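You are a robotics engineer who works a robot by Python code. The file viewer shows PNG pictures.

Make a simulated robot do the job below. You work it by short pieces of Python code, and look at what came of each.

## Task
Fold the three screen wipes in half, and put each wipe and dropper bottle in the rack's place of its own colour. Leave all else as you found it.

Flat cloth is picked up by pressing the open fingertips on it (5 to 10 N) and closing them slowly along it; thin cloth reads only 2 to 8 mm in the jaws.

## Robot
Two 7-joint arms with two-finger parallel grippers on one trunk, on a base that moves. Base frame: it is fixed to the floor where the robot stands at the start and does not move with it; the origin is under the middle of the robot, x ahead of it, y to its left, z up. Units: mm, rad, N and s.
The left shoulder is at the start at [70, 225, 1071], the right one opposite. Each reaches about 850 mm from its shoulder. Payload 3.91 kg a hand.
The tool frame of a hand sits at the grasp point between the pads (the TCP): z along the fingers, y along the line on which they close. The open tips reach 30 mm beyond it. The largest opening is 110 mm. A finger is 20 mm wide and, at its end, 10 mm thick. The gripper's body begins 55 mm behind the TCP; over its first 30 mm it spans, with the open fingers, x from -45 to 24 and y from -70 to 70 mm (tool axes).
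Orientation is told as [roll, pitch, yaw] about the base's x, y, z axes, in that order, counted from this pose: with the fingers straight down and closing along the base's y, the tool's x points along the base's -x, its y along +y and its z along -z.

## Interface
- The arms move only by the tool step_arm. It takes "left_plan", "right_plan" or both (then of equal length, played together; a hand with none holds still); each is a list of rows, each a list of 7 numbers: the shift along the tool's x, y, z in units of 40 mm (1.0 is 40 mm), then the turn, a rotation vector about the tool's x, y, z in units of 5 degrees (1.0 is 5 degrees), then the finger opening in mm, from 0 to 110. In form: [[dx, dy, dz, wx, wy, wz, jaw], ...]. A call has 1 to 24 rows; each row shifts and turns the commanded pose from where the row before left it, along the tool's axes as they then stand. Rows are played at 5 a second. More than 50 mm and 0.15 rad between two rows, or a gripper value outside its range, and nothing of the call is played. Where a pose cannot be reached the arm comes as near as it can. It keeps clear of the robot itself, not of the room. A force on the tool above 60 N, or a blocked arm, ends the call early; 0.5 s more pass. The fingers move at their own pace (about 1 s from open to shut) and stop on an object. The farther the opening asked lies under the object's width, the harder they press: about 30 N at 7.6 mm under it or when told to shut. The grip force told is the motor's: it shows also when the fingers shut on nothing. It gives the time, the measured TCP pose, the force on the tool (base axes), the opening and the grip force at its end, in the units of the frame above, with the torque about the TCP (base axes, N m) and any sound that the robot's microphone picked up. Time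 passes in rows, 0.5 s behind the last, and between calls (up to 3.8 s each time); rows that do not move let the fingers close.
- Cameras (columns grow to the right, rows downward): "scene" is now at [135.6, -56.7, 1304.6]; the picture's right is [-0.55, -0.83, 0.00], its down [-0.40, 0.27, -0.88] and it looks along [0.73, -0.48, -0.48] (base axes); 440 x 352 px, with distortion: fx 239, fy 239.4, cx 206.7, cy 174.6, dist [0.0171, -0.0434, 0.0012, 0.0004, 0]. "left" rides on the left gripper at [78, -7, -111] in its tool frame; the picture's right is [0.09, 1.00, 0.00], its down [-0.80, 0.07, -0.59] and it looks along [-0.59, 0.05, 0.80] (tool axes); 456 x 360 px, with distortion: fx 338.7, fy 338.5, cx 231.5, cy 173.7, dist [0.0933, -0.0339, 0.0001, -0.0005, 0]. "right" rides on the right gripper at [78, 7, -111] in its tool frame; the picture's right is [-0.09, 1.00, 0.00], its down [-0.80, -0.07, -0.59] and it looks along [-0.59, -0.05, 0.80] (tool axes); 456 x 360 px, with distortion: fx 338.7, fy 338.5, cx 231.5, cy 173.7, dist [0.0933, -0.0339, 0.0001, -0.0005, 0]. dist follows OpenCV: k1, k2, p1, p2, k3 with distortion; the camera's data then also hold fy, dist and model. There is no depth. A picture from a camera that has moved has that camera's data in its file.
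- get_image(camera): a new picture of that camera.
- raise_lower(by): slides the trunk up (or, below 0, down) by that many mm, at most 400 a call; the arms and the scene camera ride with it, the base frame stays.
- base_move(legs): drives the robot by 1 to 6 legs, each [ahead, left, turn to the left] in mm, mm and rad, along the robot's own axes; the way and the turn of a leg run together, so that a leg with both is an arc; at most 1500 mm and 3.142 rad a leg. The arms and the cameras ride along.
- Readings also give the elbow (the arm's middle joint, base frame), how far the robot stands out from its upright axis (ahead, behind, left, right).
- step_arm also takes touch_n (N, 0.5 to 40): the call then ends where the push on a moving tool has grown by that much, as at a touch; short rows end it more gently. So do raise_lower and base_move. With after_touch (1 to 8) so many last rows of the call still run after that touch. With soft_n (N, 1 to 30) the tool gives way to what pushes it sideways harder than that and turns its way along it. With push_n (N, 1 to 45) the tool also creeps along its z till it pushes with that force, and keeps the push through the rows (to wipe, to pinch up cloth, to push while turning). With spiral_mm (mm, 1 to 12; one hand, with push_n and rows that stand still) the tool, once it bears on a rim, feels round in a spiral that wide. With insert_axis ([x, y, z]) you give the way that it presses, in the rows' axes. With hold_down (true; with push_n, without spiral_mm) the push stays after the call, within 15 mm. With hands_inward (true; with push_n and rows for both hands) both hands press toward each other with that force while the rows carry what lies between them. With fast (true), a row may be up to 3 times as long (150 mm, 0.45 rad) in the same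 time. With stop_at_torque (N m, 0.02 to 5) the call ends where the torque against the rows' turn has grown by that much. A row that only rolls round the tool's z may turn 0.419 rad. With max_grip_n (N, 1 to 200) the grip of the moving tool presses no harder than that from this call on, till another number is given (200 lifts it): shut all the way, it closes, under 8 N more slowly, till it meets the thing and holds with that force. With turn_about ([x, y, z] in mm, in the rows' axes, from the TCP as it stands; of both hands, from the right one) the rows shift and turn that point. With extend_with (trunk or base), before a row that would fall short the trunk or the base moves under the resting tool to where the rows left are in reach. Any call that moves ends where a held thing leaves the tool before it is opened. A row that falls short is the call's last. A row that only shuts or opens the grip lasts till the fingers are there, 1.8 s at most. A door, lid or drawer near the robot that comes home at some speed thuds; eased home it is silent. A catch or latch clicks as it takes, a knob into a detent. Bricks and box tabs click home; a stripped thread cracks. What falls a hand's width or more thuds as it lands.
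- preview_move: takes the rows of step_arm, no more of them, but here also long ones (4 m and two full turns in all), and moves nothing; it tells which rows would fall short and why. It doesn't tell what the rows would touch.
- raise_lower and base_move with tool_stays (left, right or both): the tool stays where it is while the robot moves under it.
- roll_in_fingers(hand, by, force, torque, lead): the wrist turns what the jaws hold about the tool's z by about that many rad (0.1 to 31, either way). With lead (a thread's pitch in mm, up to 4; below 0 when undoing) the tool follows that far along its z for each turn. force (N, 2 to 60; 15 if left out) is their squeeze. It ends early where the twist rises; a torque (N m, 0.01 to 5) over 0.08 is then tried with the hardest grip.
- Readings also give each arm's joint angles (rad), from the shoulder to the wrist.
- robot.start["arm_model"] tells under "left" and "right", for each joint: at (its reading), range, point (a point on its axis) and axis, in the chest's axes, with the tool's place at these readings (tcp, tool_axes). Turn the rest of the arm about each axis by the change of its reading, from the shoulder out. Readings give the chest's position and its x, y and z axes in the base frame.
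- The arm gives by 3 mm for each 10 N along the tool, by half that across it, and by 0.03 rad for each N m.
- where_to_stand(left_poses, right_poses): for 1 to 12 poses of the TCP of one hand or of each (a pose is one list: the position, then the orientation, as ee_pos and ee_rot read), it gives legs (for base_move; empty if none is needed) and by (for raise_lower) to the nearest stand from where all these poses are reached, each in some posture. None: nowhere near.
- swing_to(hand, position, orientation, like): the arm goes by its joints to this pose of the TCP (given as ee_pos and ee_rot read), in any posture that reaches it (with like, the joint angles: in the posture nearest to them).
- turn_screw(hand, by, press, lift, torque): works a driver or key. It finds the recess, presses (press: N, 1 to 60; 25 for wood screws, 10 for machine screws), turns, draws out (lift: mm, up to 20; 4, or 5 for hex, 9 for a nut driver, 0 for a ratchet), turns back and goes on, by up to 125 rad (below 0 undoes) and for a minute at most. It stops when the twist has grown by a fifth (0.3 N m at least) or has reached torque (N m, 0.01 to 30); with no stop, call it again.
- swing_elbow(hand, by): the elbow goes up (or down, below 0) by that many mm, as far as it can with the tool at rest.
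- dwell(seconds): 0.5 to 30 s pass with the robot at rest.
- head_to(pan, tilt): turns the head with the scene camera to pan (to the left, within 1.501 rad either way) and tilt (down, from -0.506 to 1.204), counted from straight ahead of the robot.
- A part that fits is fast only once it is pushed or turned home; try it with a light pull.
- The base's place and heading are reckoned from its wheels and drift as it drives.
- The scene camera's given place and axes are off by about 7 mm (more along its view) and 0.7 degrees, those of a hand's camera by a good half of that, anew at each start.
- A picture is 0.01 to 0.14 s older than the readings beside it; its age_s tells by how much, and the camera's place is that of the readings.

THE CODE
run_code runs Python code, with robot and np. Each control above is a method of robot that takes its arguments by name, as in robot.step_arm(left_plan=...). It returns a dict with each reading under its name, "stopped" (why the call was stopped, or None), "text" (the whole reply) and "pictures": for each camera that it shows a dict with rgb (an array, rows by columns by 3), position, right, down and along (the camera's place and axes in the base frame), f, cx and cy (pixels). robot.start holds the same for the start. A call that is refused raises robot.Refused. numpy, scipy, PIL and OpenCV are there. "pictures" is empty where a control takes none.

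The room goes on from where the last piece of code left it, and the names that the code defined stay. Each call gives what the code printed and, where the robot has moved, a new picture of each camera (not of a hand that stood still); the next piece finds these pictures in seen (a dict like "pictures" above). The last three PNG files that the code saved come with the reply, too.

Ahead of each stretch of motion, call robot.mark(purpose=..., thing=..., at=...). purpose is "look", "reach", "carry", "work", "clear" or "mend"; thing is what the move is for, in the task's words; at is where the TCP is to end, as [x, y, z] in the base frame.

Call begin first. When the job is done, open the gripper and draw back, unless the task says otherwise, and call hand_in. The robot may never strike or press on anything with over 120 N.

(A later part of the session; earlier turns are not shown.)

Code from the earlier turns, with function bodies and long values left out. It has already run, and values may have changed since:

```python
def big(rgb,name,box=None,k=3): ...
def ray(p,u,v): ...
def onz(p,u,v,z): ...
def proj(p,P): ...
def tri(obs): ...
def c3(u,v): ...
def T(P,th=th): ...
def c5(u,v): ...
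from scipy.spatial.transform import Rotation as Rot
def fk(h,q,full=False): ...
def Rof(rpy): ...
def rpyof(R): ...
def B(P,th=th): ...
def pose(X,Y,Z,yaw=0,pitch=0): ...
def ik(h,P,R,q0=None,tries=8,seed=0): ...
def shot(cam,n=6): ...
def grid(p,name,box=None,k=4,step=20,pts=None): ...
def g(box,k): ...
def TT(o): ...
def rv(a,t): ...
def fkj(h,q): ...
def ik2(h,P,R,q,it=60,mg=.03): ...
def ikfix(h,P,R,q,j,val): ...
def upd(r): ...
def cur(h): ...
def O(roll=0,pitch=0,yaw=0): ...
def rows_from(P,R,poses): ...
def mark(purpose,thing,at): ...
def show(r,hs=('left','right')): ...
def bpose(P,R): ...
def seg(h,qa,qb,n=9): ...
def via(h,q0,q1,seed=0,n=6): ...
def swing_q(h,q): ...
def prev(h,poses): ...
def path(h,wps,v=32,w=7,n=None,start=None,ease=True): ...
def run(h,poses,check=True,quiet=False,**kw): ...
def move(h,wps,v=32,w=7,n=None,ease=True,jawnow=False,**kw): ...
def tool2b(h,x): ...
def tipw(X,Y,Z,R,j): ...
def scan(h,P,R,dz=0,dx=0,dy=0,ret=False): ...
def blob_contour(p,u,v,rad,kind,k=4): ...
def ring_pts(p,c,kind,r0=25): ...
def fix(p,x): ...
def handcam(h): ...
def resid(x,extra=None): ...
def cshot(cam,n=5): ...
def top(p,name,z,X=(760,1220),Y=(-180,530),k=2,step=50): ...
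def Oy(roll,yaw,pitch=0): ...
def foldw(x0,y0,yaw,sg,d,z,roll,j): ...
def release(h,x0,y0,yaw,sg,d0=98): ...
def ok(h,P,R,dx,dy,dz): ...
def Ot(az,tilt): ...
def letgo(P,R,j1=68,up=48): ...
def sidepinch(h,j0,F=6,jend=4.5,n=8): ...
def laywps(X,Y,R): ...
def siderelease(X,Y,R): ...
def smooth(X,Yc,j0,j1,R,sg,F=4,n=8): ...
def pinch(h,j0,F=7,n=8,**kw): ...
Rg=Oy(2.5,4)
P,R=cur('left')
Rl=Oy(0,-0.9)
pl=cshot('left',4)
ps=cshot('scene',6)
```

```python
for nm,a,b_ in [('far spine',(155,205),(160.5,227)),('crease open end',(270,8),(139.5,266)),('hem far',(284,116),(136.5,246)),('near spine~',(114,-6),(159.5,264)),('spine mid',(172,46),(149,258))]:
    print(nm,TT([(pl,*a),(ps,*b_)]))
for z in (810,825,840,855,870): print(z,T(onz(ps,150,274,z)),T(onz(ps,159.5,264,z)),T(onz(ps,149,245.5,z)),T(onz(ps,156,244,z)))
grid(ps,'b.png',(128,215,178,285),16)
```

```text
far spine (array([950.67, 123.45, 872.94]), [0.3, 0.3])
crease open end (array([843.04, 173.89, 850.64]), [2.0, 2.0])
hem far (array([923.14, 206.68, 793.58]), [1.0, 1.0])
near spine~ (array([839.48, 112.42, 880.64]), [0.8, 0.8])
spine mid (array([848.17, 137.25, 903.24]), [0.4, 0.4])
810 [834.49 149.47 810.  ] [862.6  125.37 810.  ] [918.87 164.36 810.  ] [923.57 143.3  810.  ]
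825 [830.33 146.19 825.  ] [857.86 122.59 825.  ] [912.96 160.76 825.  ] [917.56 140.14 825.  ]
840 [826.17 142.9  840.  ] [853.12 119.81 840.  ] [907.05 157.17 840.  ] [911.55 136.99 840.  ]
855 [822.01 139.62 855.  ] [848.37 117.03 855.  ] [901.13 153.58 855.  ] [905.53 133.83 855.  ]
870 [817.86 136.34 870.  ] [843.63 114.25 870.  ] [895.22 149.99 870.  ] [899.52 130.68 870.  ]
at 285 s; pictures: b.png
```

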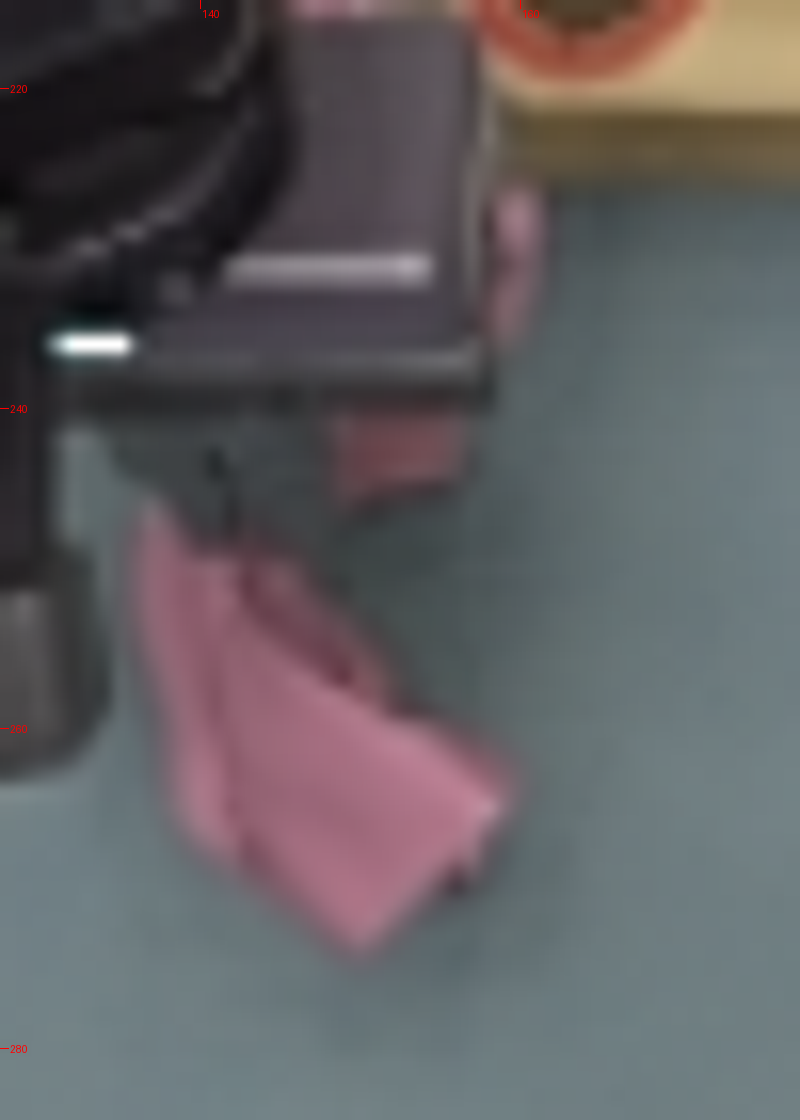

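```python
r=move('left',[tipw(930,225,906,Oy(0,1),0),tipw(1010,285,908,Rl,0),tipw(1080,304,903,Rl,0),tipw(1095,300,893,Rl,0)],v=26,w=5)
pl=cshot('left',4);ps=cshot('scene',6)
grid(pl,'a.png',(0,0,456,360),3)
grid(ps,'b.png',(70,140,190,250),8)
```

```text
t 288.9 stopped: None
left [1093.9   300.23  925.1 ] rpy [ 0.17  0.   -0.74] F [0.43 0.74 0.  ] open 2.1 grip 29.9 q [1.381, 0.606, -1.71, 0.937, -1.276, 0.017, 1.906]
  > left joints allow a turn about the tool's z of: [5.236, -1.222]
at 289 s; pictures: scene, left, a.png, b.png
```

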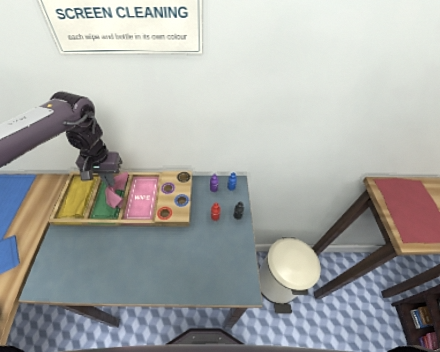

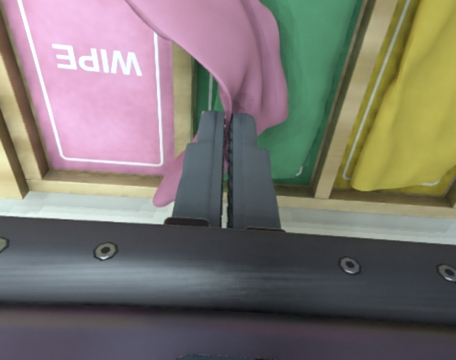

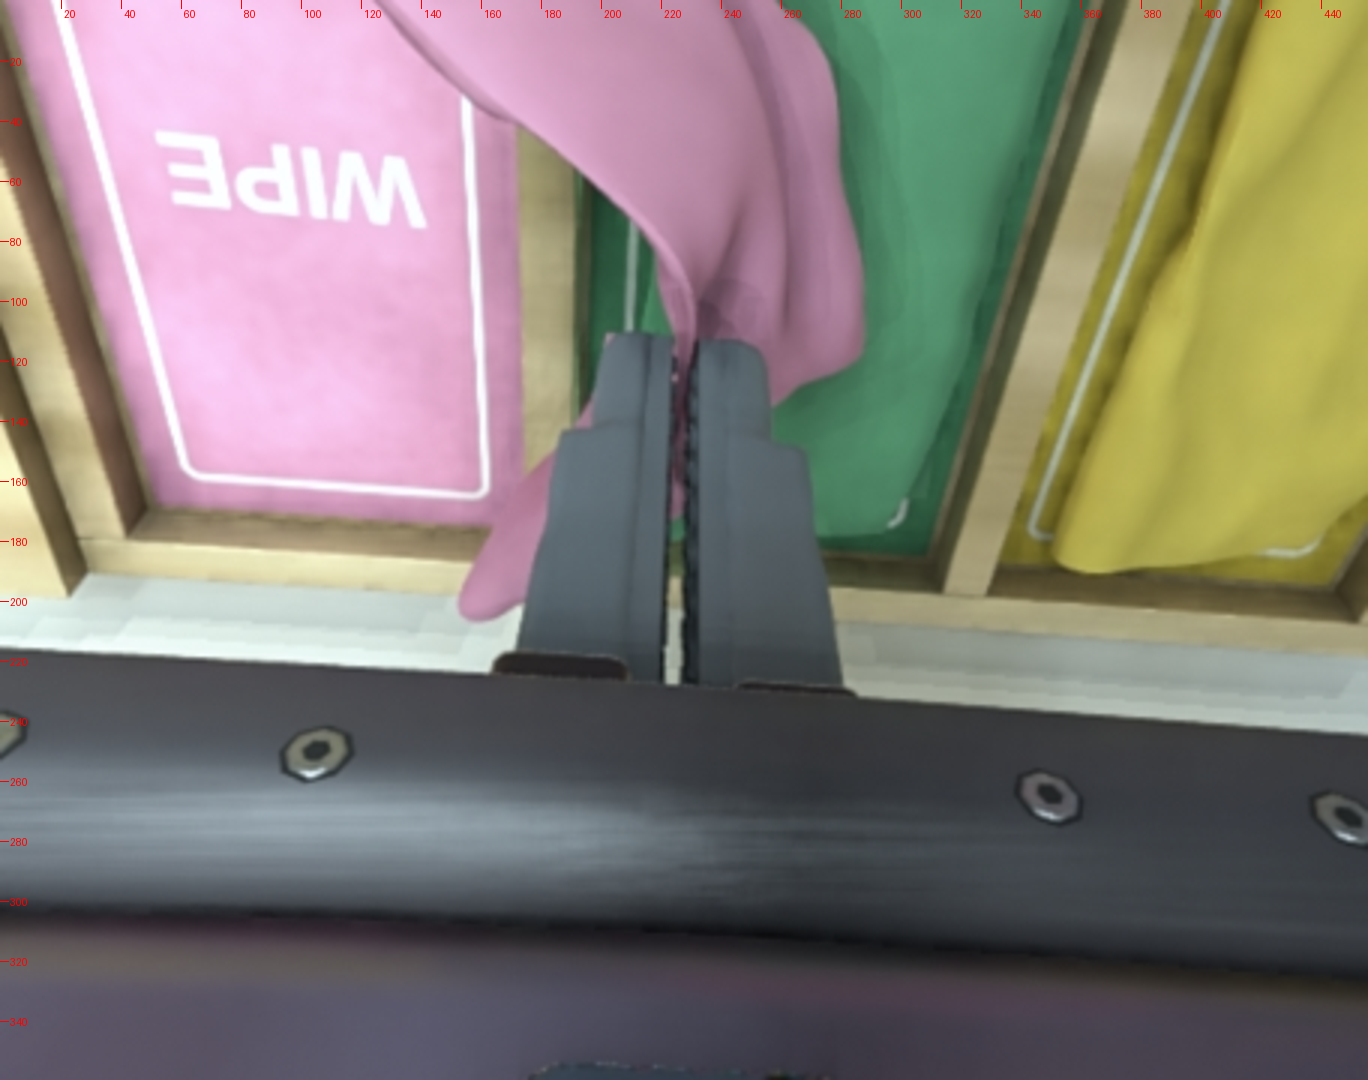

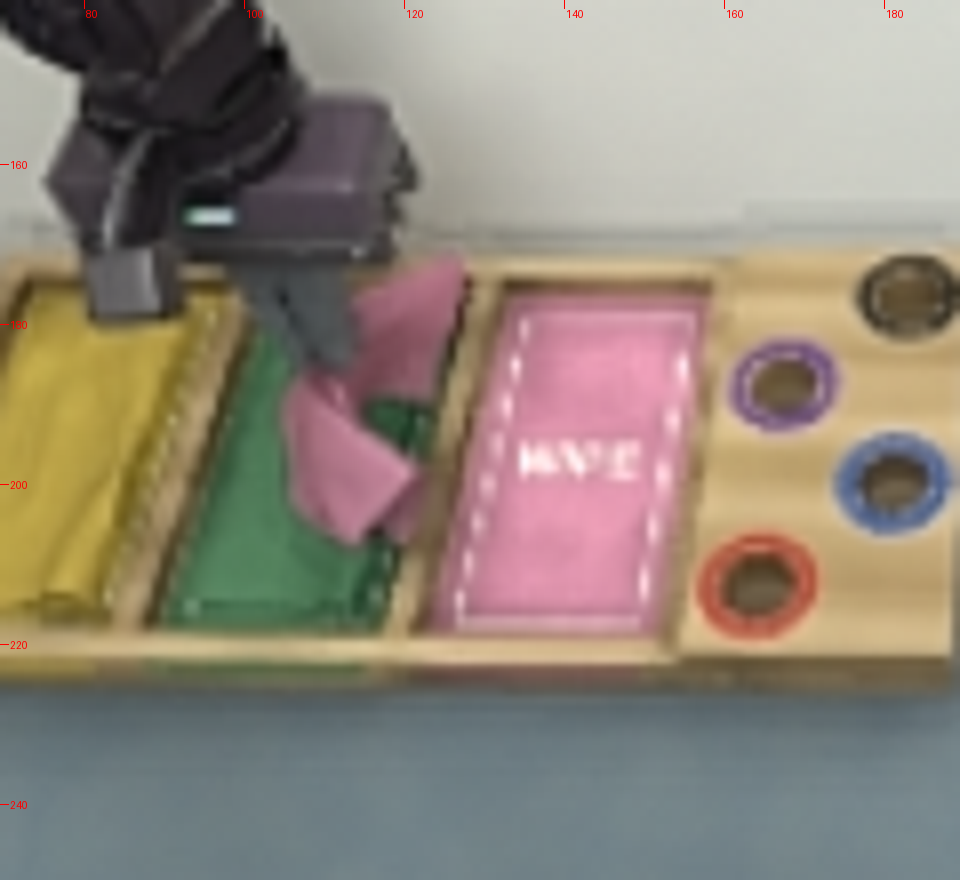

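```python
def relray(p,u,v,tip,yaw):
    a=T(onz(p,u,v,800));o=T(p['position']);Rr_=Rot.from_euler('z',-yaw,degrees=True).as_matrix()
    return Rr_@(o-tip),Rr_@(a-o)/np.linalg.norm(a-o)
def isect(rs):
    A=sum(np.eye(3)-np.outer(d,d) for o,d in rs);b_=sum((np.eye(3)-np.outer(d,d))@o for o,d in rs);x=np.linalg.solve(A,b_)
    return x.round(0),[round(float(np.linalg.norm(np.cross(x-o,d))),1) for o,d in rs]
t1=np.array([889.7,160,885.2]);t2=np.array([1093.9,300.2,895.1])
for nm,a,b_ in [('far spine',(160.5,226),(127,171.5)),('far low A',(149,245.5),(115,189.5)),('far low B',(156.3,244),(123.5,190)),('near spine',(160,263.5),(122.5,198.5)),('top near',(150,274),(113.5,207.5)),('bottom near',(156,269.5),(120.5,207))]:
    print(nm,isect([relray(ps,*a,t1,1.5),relray(ps,*b_,t2,-0.7)]))
grid(ps,'b.png',(95,162,140,215),20)
```

```text
far spine (array([ 67., -36., -20.]), [0.5, 0.5])
far low A (array([ 21.,   3., -61.]), [4.2, 4.2])
far low B (array([ 38., -13., -91.]), [2.7, 2.7])
near spine (array([-44., -45., -21.]), [0.1, 0.1])
top near (array([-66., -16., -40.]), [0.8, 0.8])
bottom near (array([-45., -25., -73.]), [1.0, 1.0])
at 289 s; pictures: b.png
```

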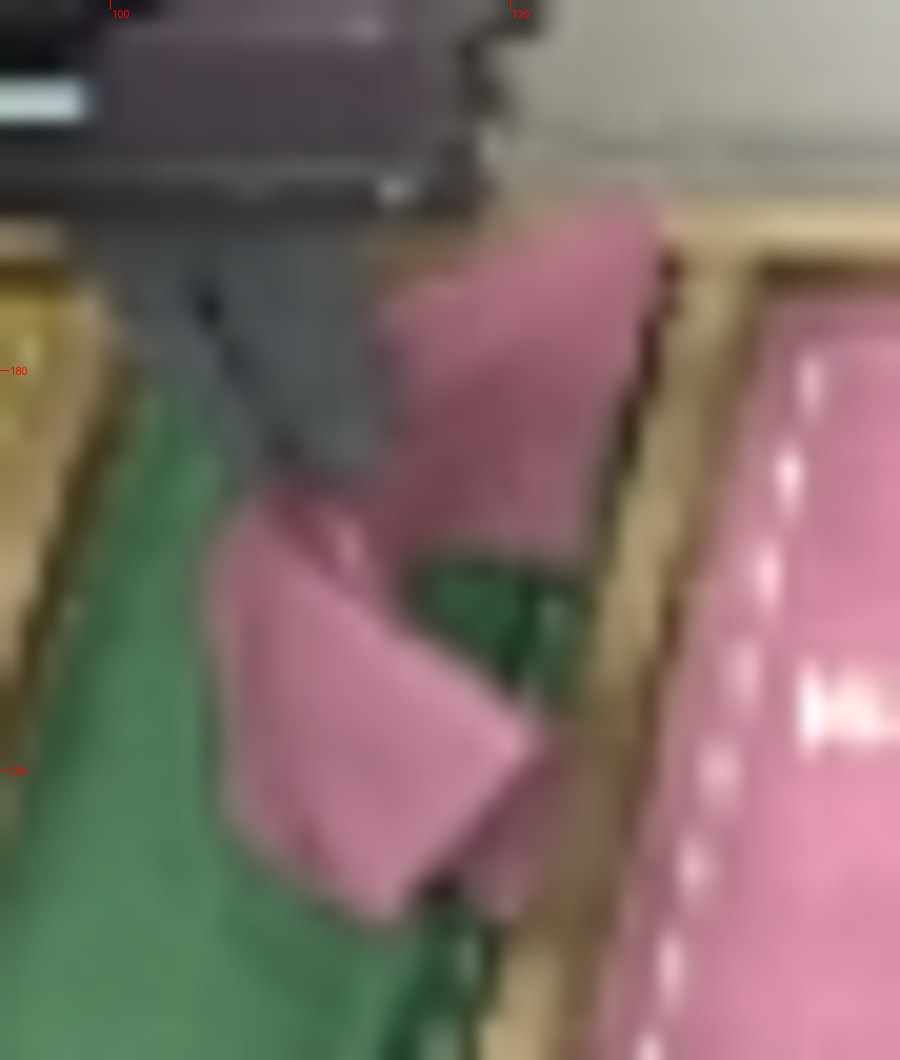

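```python
r=move('left',[tipw(1095,291,884,Rl,0),tipw(1095,272,869,Rl,0),tipw(1095,250,851,Rl,0)],v=8,w=5)
pl=cshot('left',4);ps=cshot('scene',6)
grid(pl,'a.png',(0,0,456,360),3)
grid(ps,'b.png',(95,155,165,230),14)
```

```text
t 291.7 stopped: None
left [1094.63  250.68  880.5 ] rpy [ 0.17  0.   -0.74] F [-0.3  -0.11 -0.4 ] open 2.1 grip 30.3 q [1.297, 0.471, -1.709, 0.84, -1.21, -0.012, 1.944]
  > left joints allow a turn about the tool's z of: [5.411, -1.222]
at 292 s; pictures: scene, left, a.png, b.png
```

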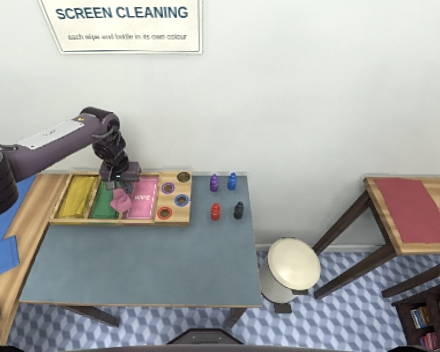

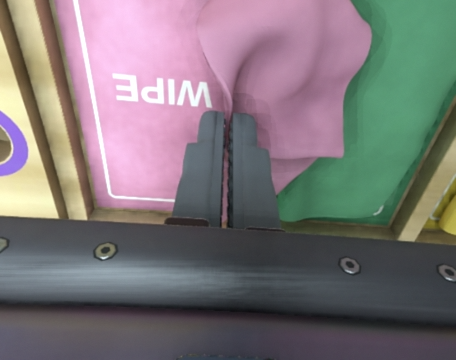

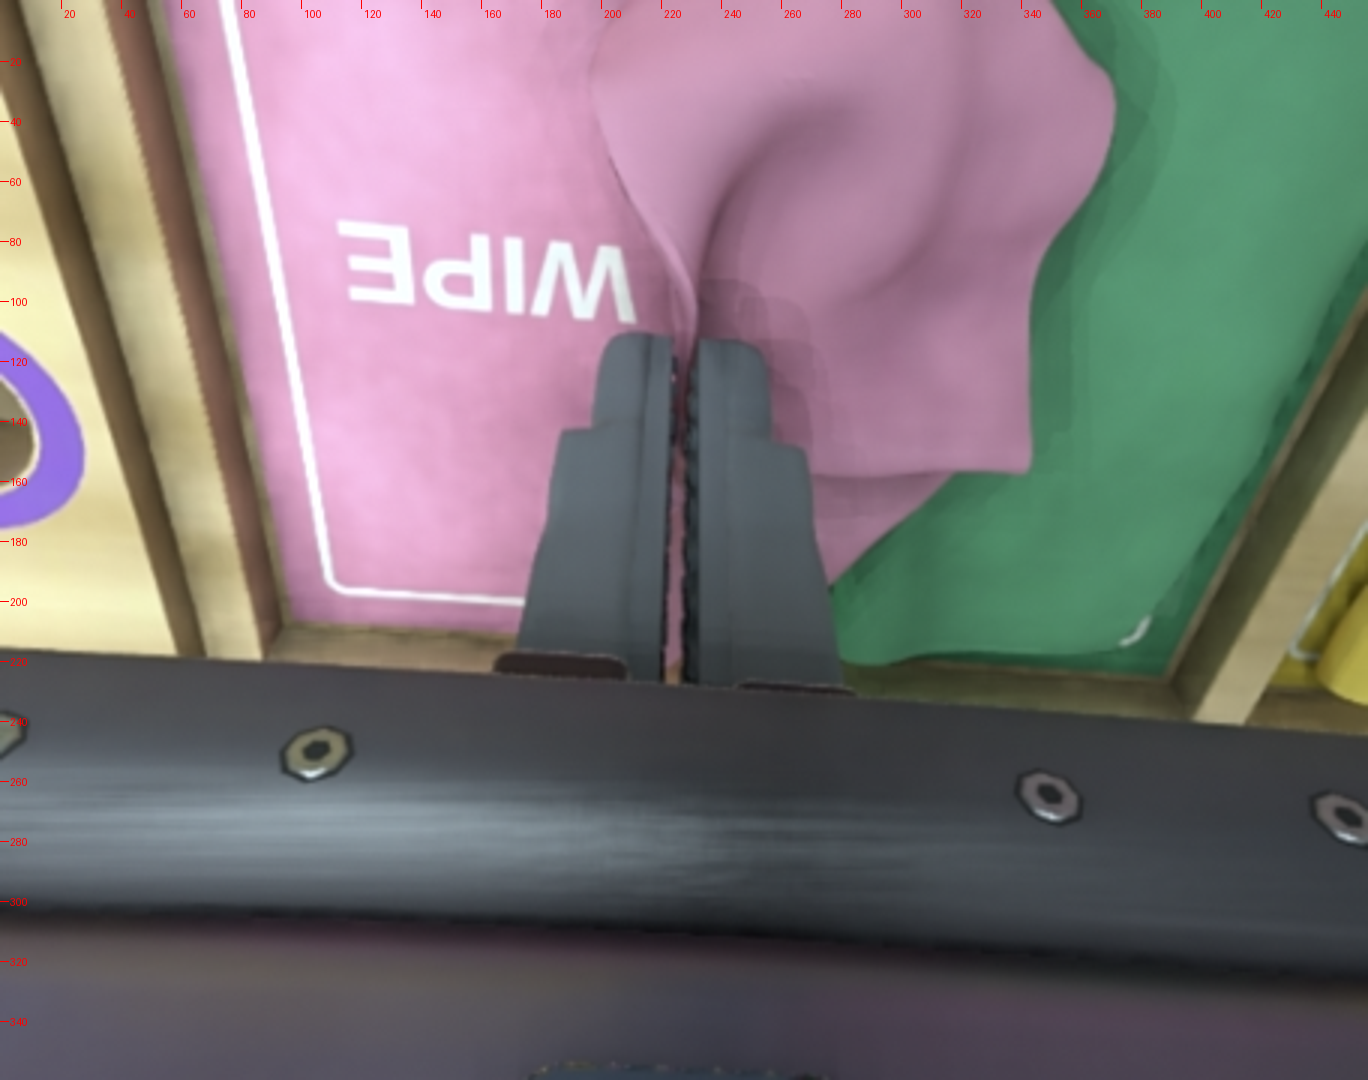

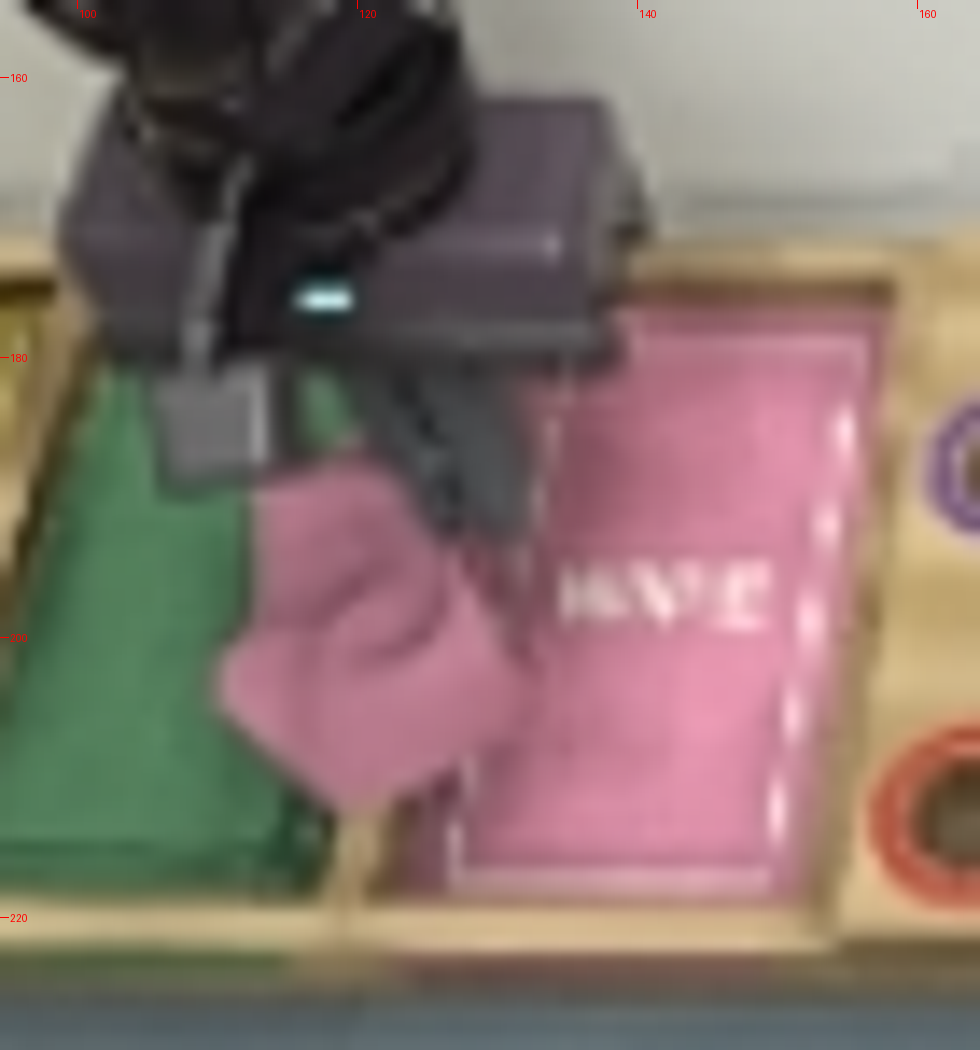

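```python
r=move('left',[tipw(1095,230,840,Rl,0),tipw(1095,208,830,Rl,0)],v=8,w=5)
pl=cshot('left',4);ps=cshot('scene',6)
grid(pl,'a.png',(0,0,456,360),3)
grid(ps,'b.png',(100,155,170,230),14)
```

```text
t 293.8 stopped: None
left [1097.57  209.36  858.9 ] rpy [-0.34  0.   -1.03] F [-0.01  0.64  0.4 ] open 2.1 grip 30.2 q [1.269, 0.354, -1.752, 0.761, -1.164, 0.012, 1.988]
  > left joints allow a turn about the tool's z of: [5.411, -1.222]
at 294 s; pictures: scene, left, a.png, b.png
```

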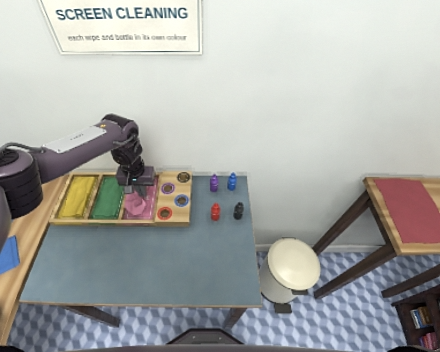

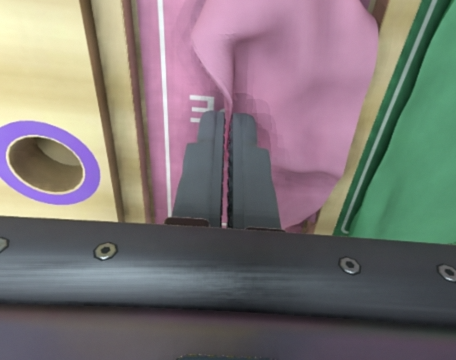

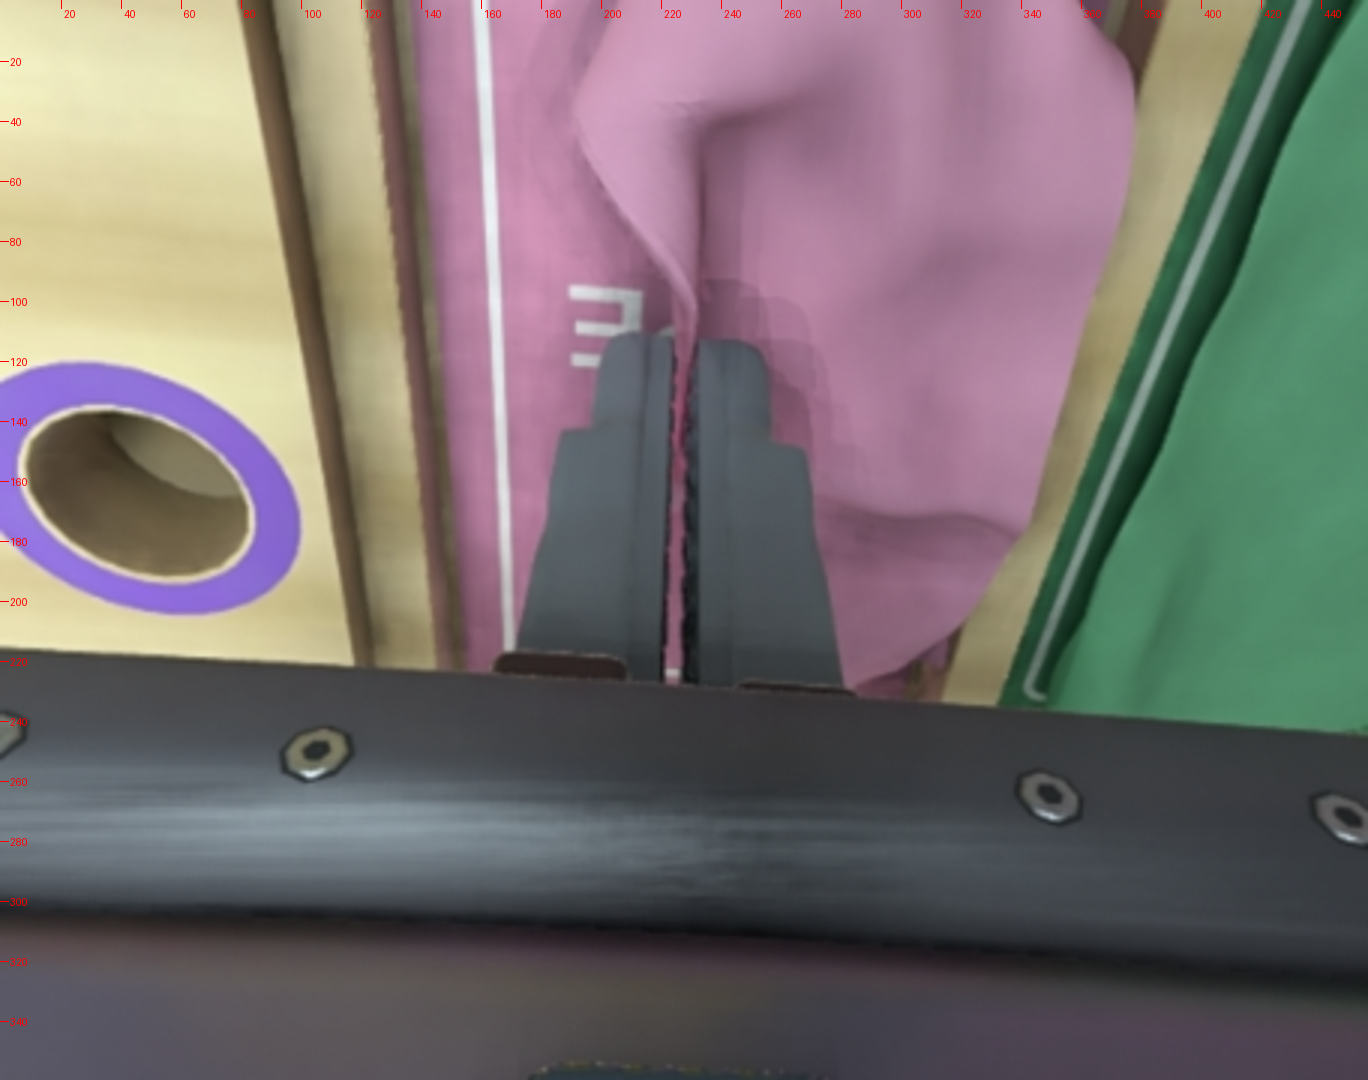

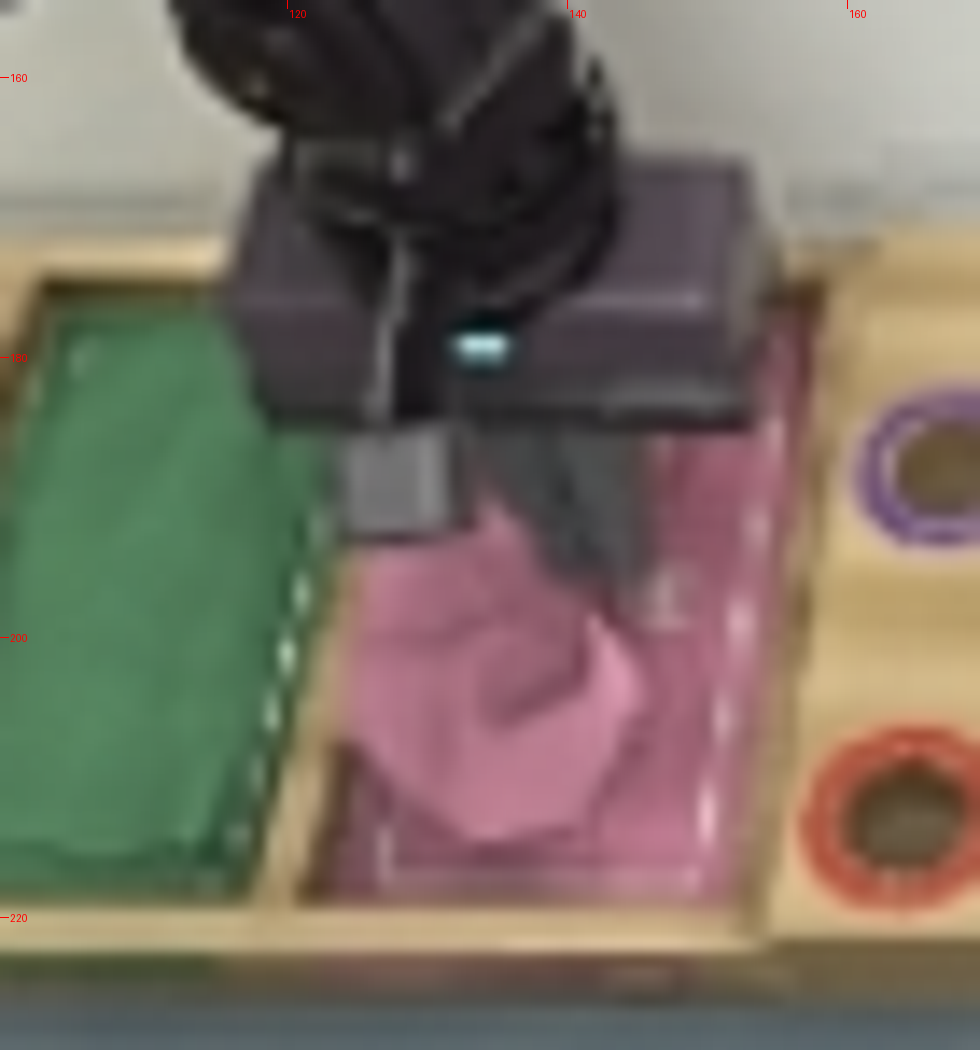

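```python
r=move('left',[tipw(1097.5,201,824,Rl,0),tipw(1097.5,198,818,Rl,0)],v=5,w=5)
pl=cshot('left',4);ps=cshot('scene',8)
grid(pl,'a.png',(0,0,456,360),3)
grid(ps,'b.png',(100,155,170,230),14)
top(ps,'c.png',818,X=(990,1210),Y=(140,300),k=5,step=20)
```

```text
t 295.4 stopped: None
left [1095.53  197.13  848.8 ] rpy [ 0.23  0.17 -0.97] F [0.02 0.92 1.  ] open 2.1 grip 30.4 q [1.25, 0.305, -1.759, 0.71, -1.155, 0.007, 1.99]
  > left joints allow a turn about the tool's z of: [5.411, -4.363]
at 295 s; pictures: scene, left, a.png, b.png, c.png
```

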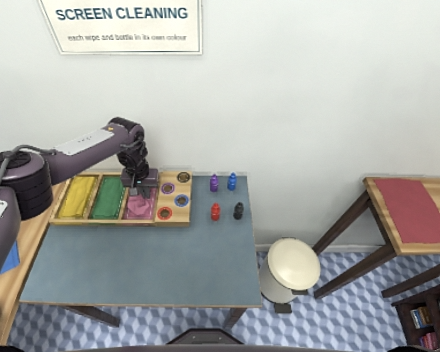

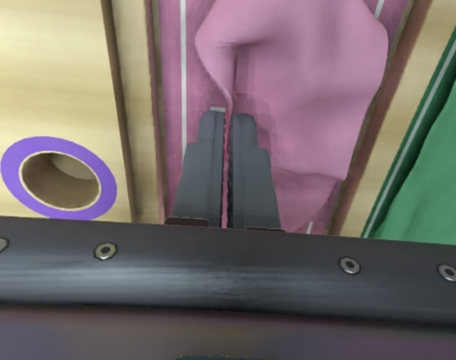

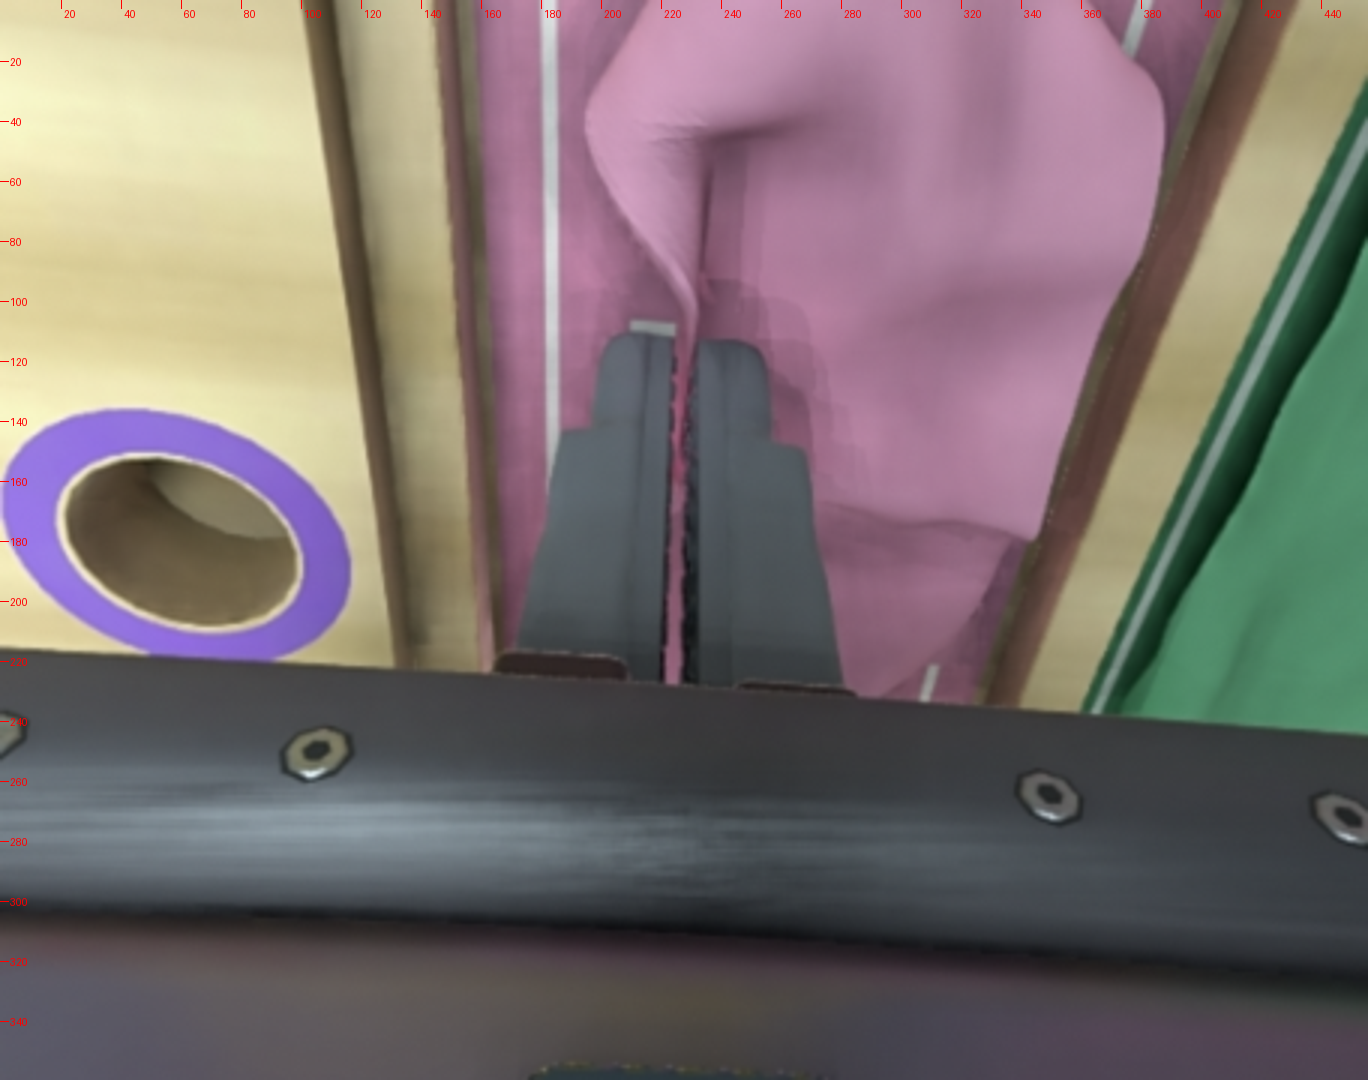

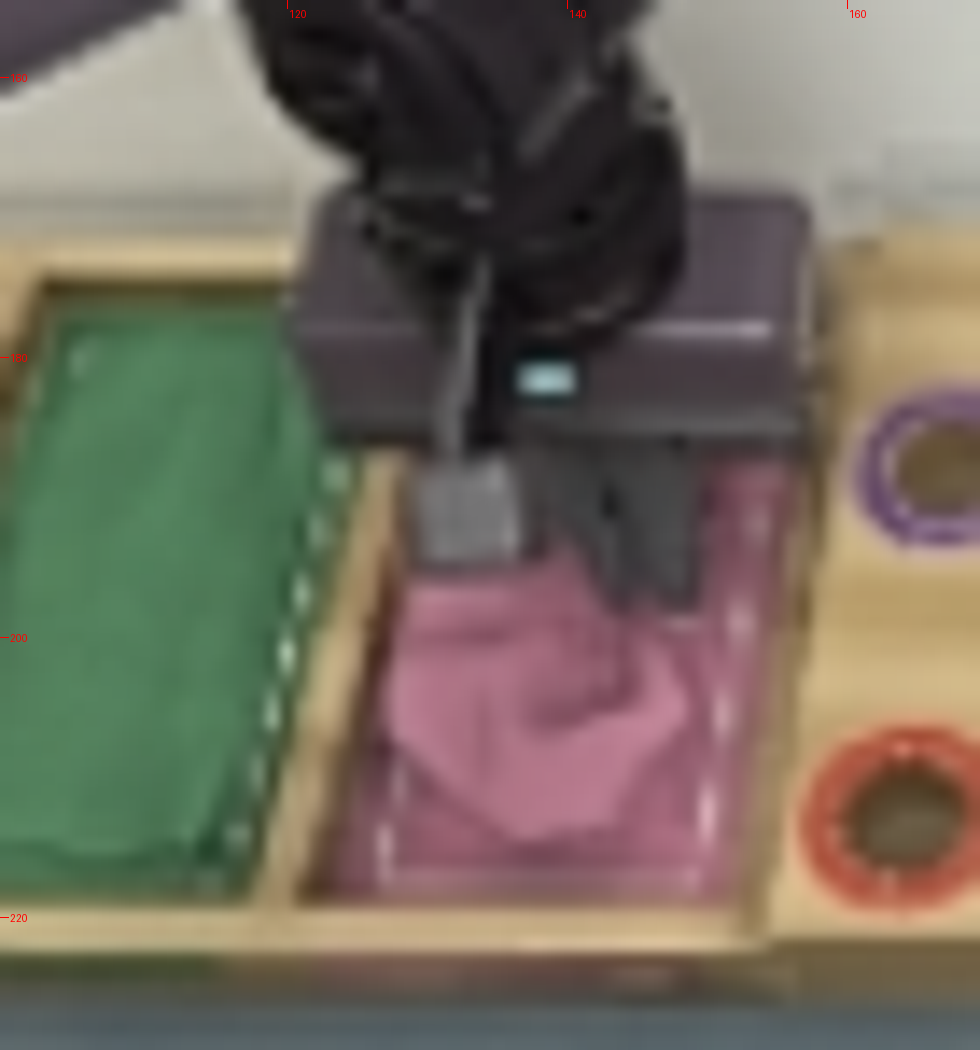

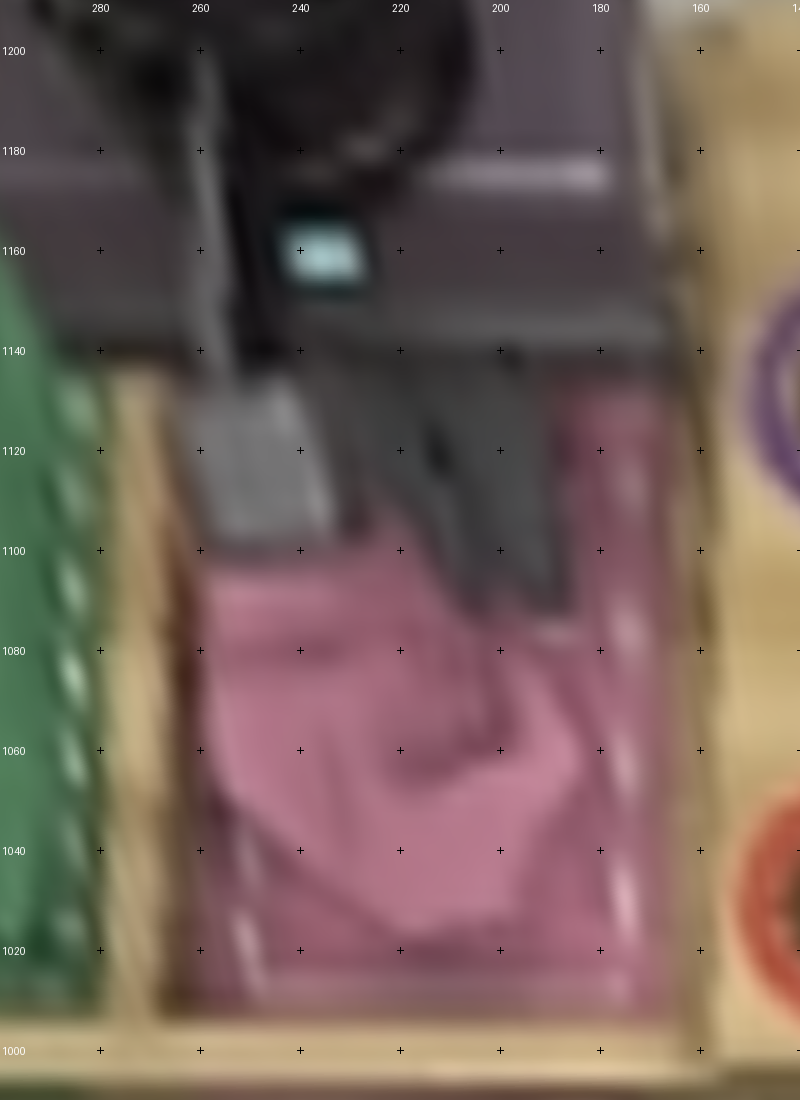

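```python
mark('mend','pink wipe',(1128,207,866))
r=move('left',[tipw(1110,202,829,Rl,0),tipw(1128,207,836,Rl,0)],v=6,w=5)
pl=cshot('left',4);ps=cshot('scene',8)
grid(pl,'a.png',(0,0,456,360),3)
grid(ps,'b.png',(100,155,170,230),14)
top(ps,'c.png',818,X=(990,1210),Y=(140,300),k=5,step=20)
```

```text
t 297.7 stopped: None
left [1128.28  208.7   864.7 ] rpy [-0.29 -0.11 -0.92] F [-0.58 -0.08 -0.5 ] open 2.1 grip 29.9 q [1.272, 0.138, -1.827, 0.354, -1.176, 0.166, 1.843]
  > left joints allow a turn about the tool's z of: [5.411, -1.222]
at 298 s; pictures: scene, left, a.png, b.png, c.png
```

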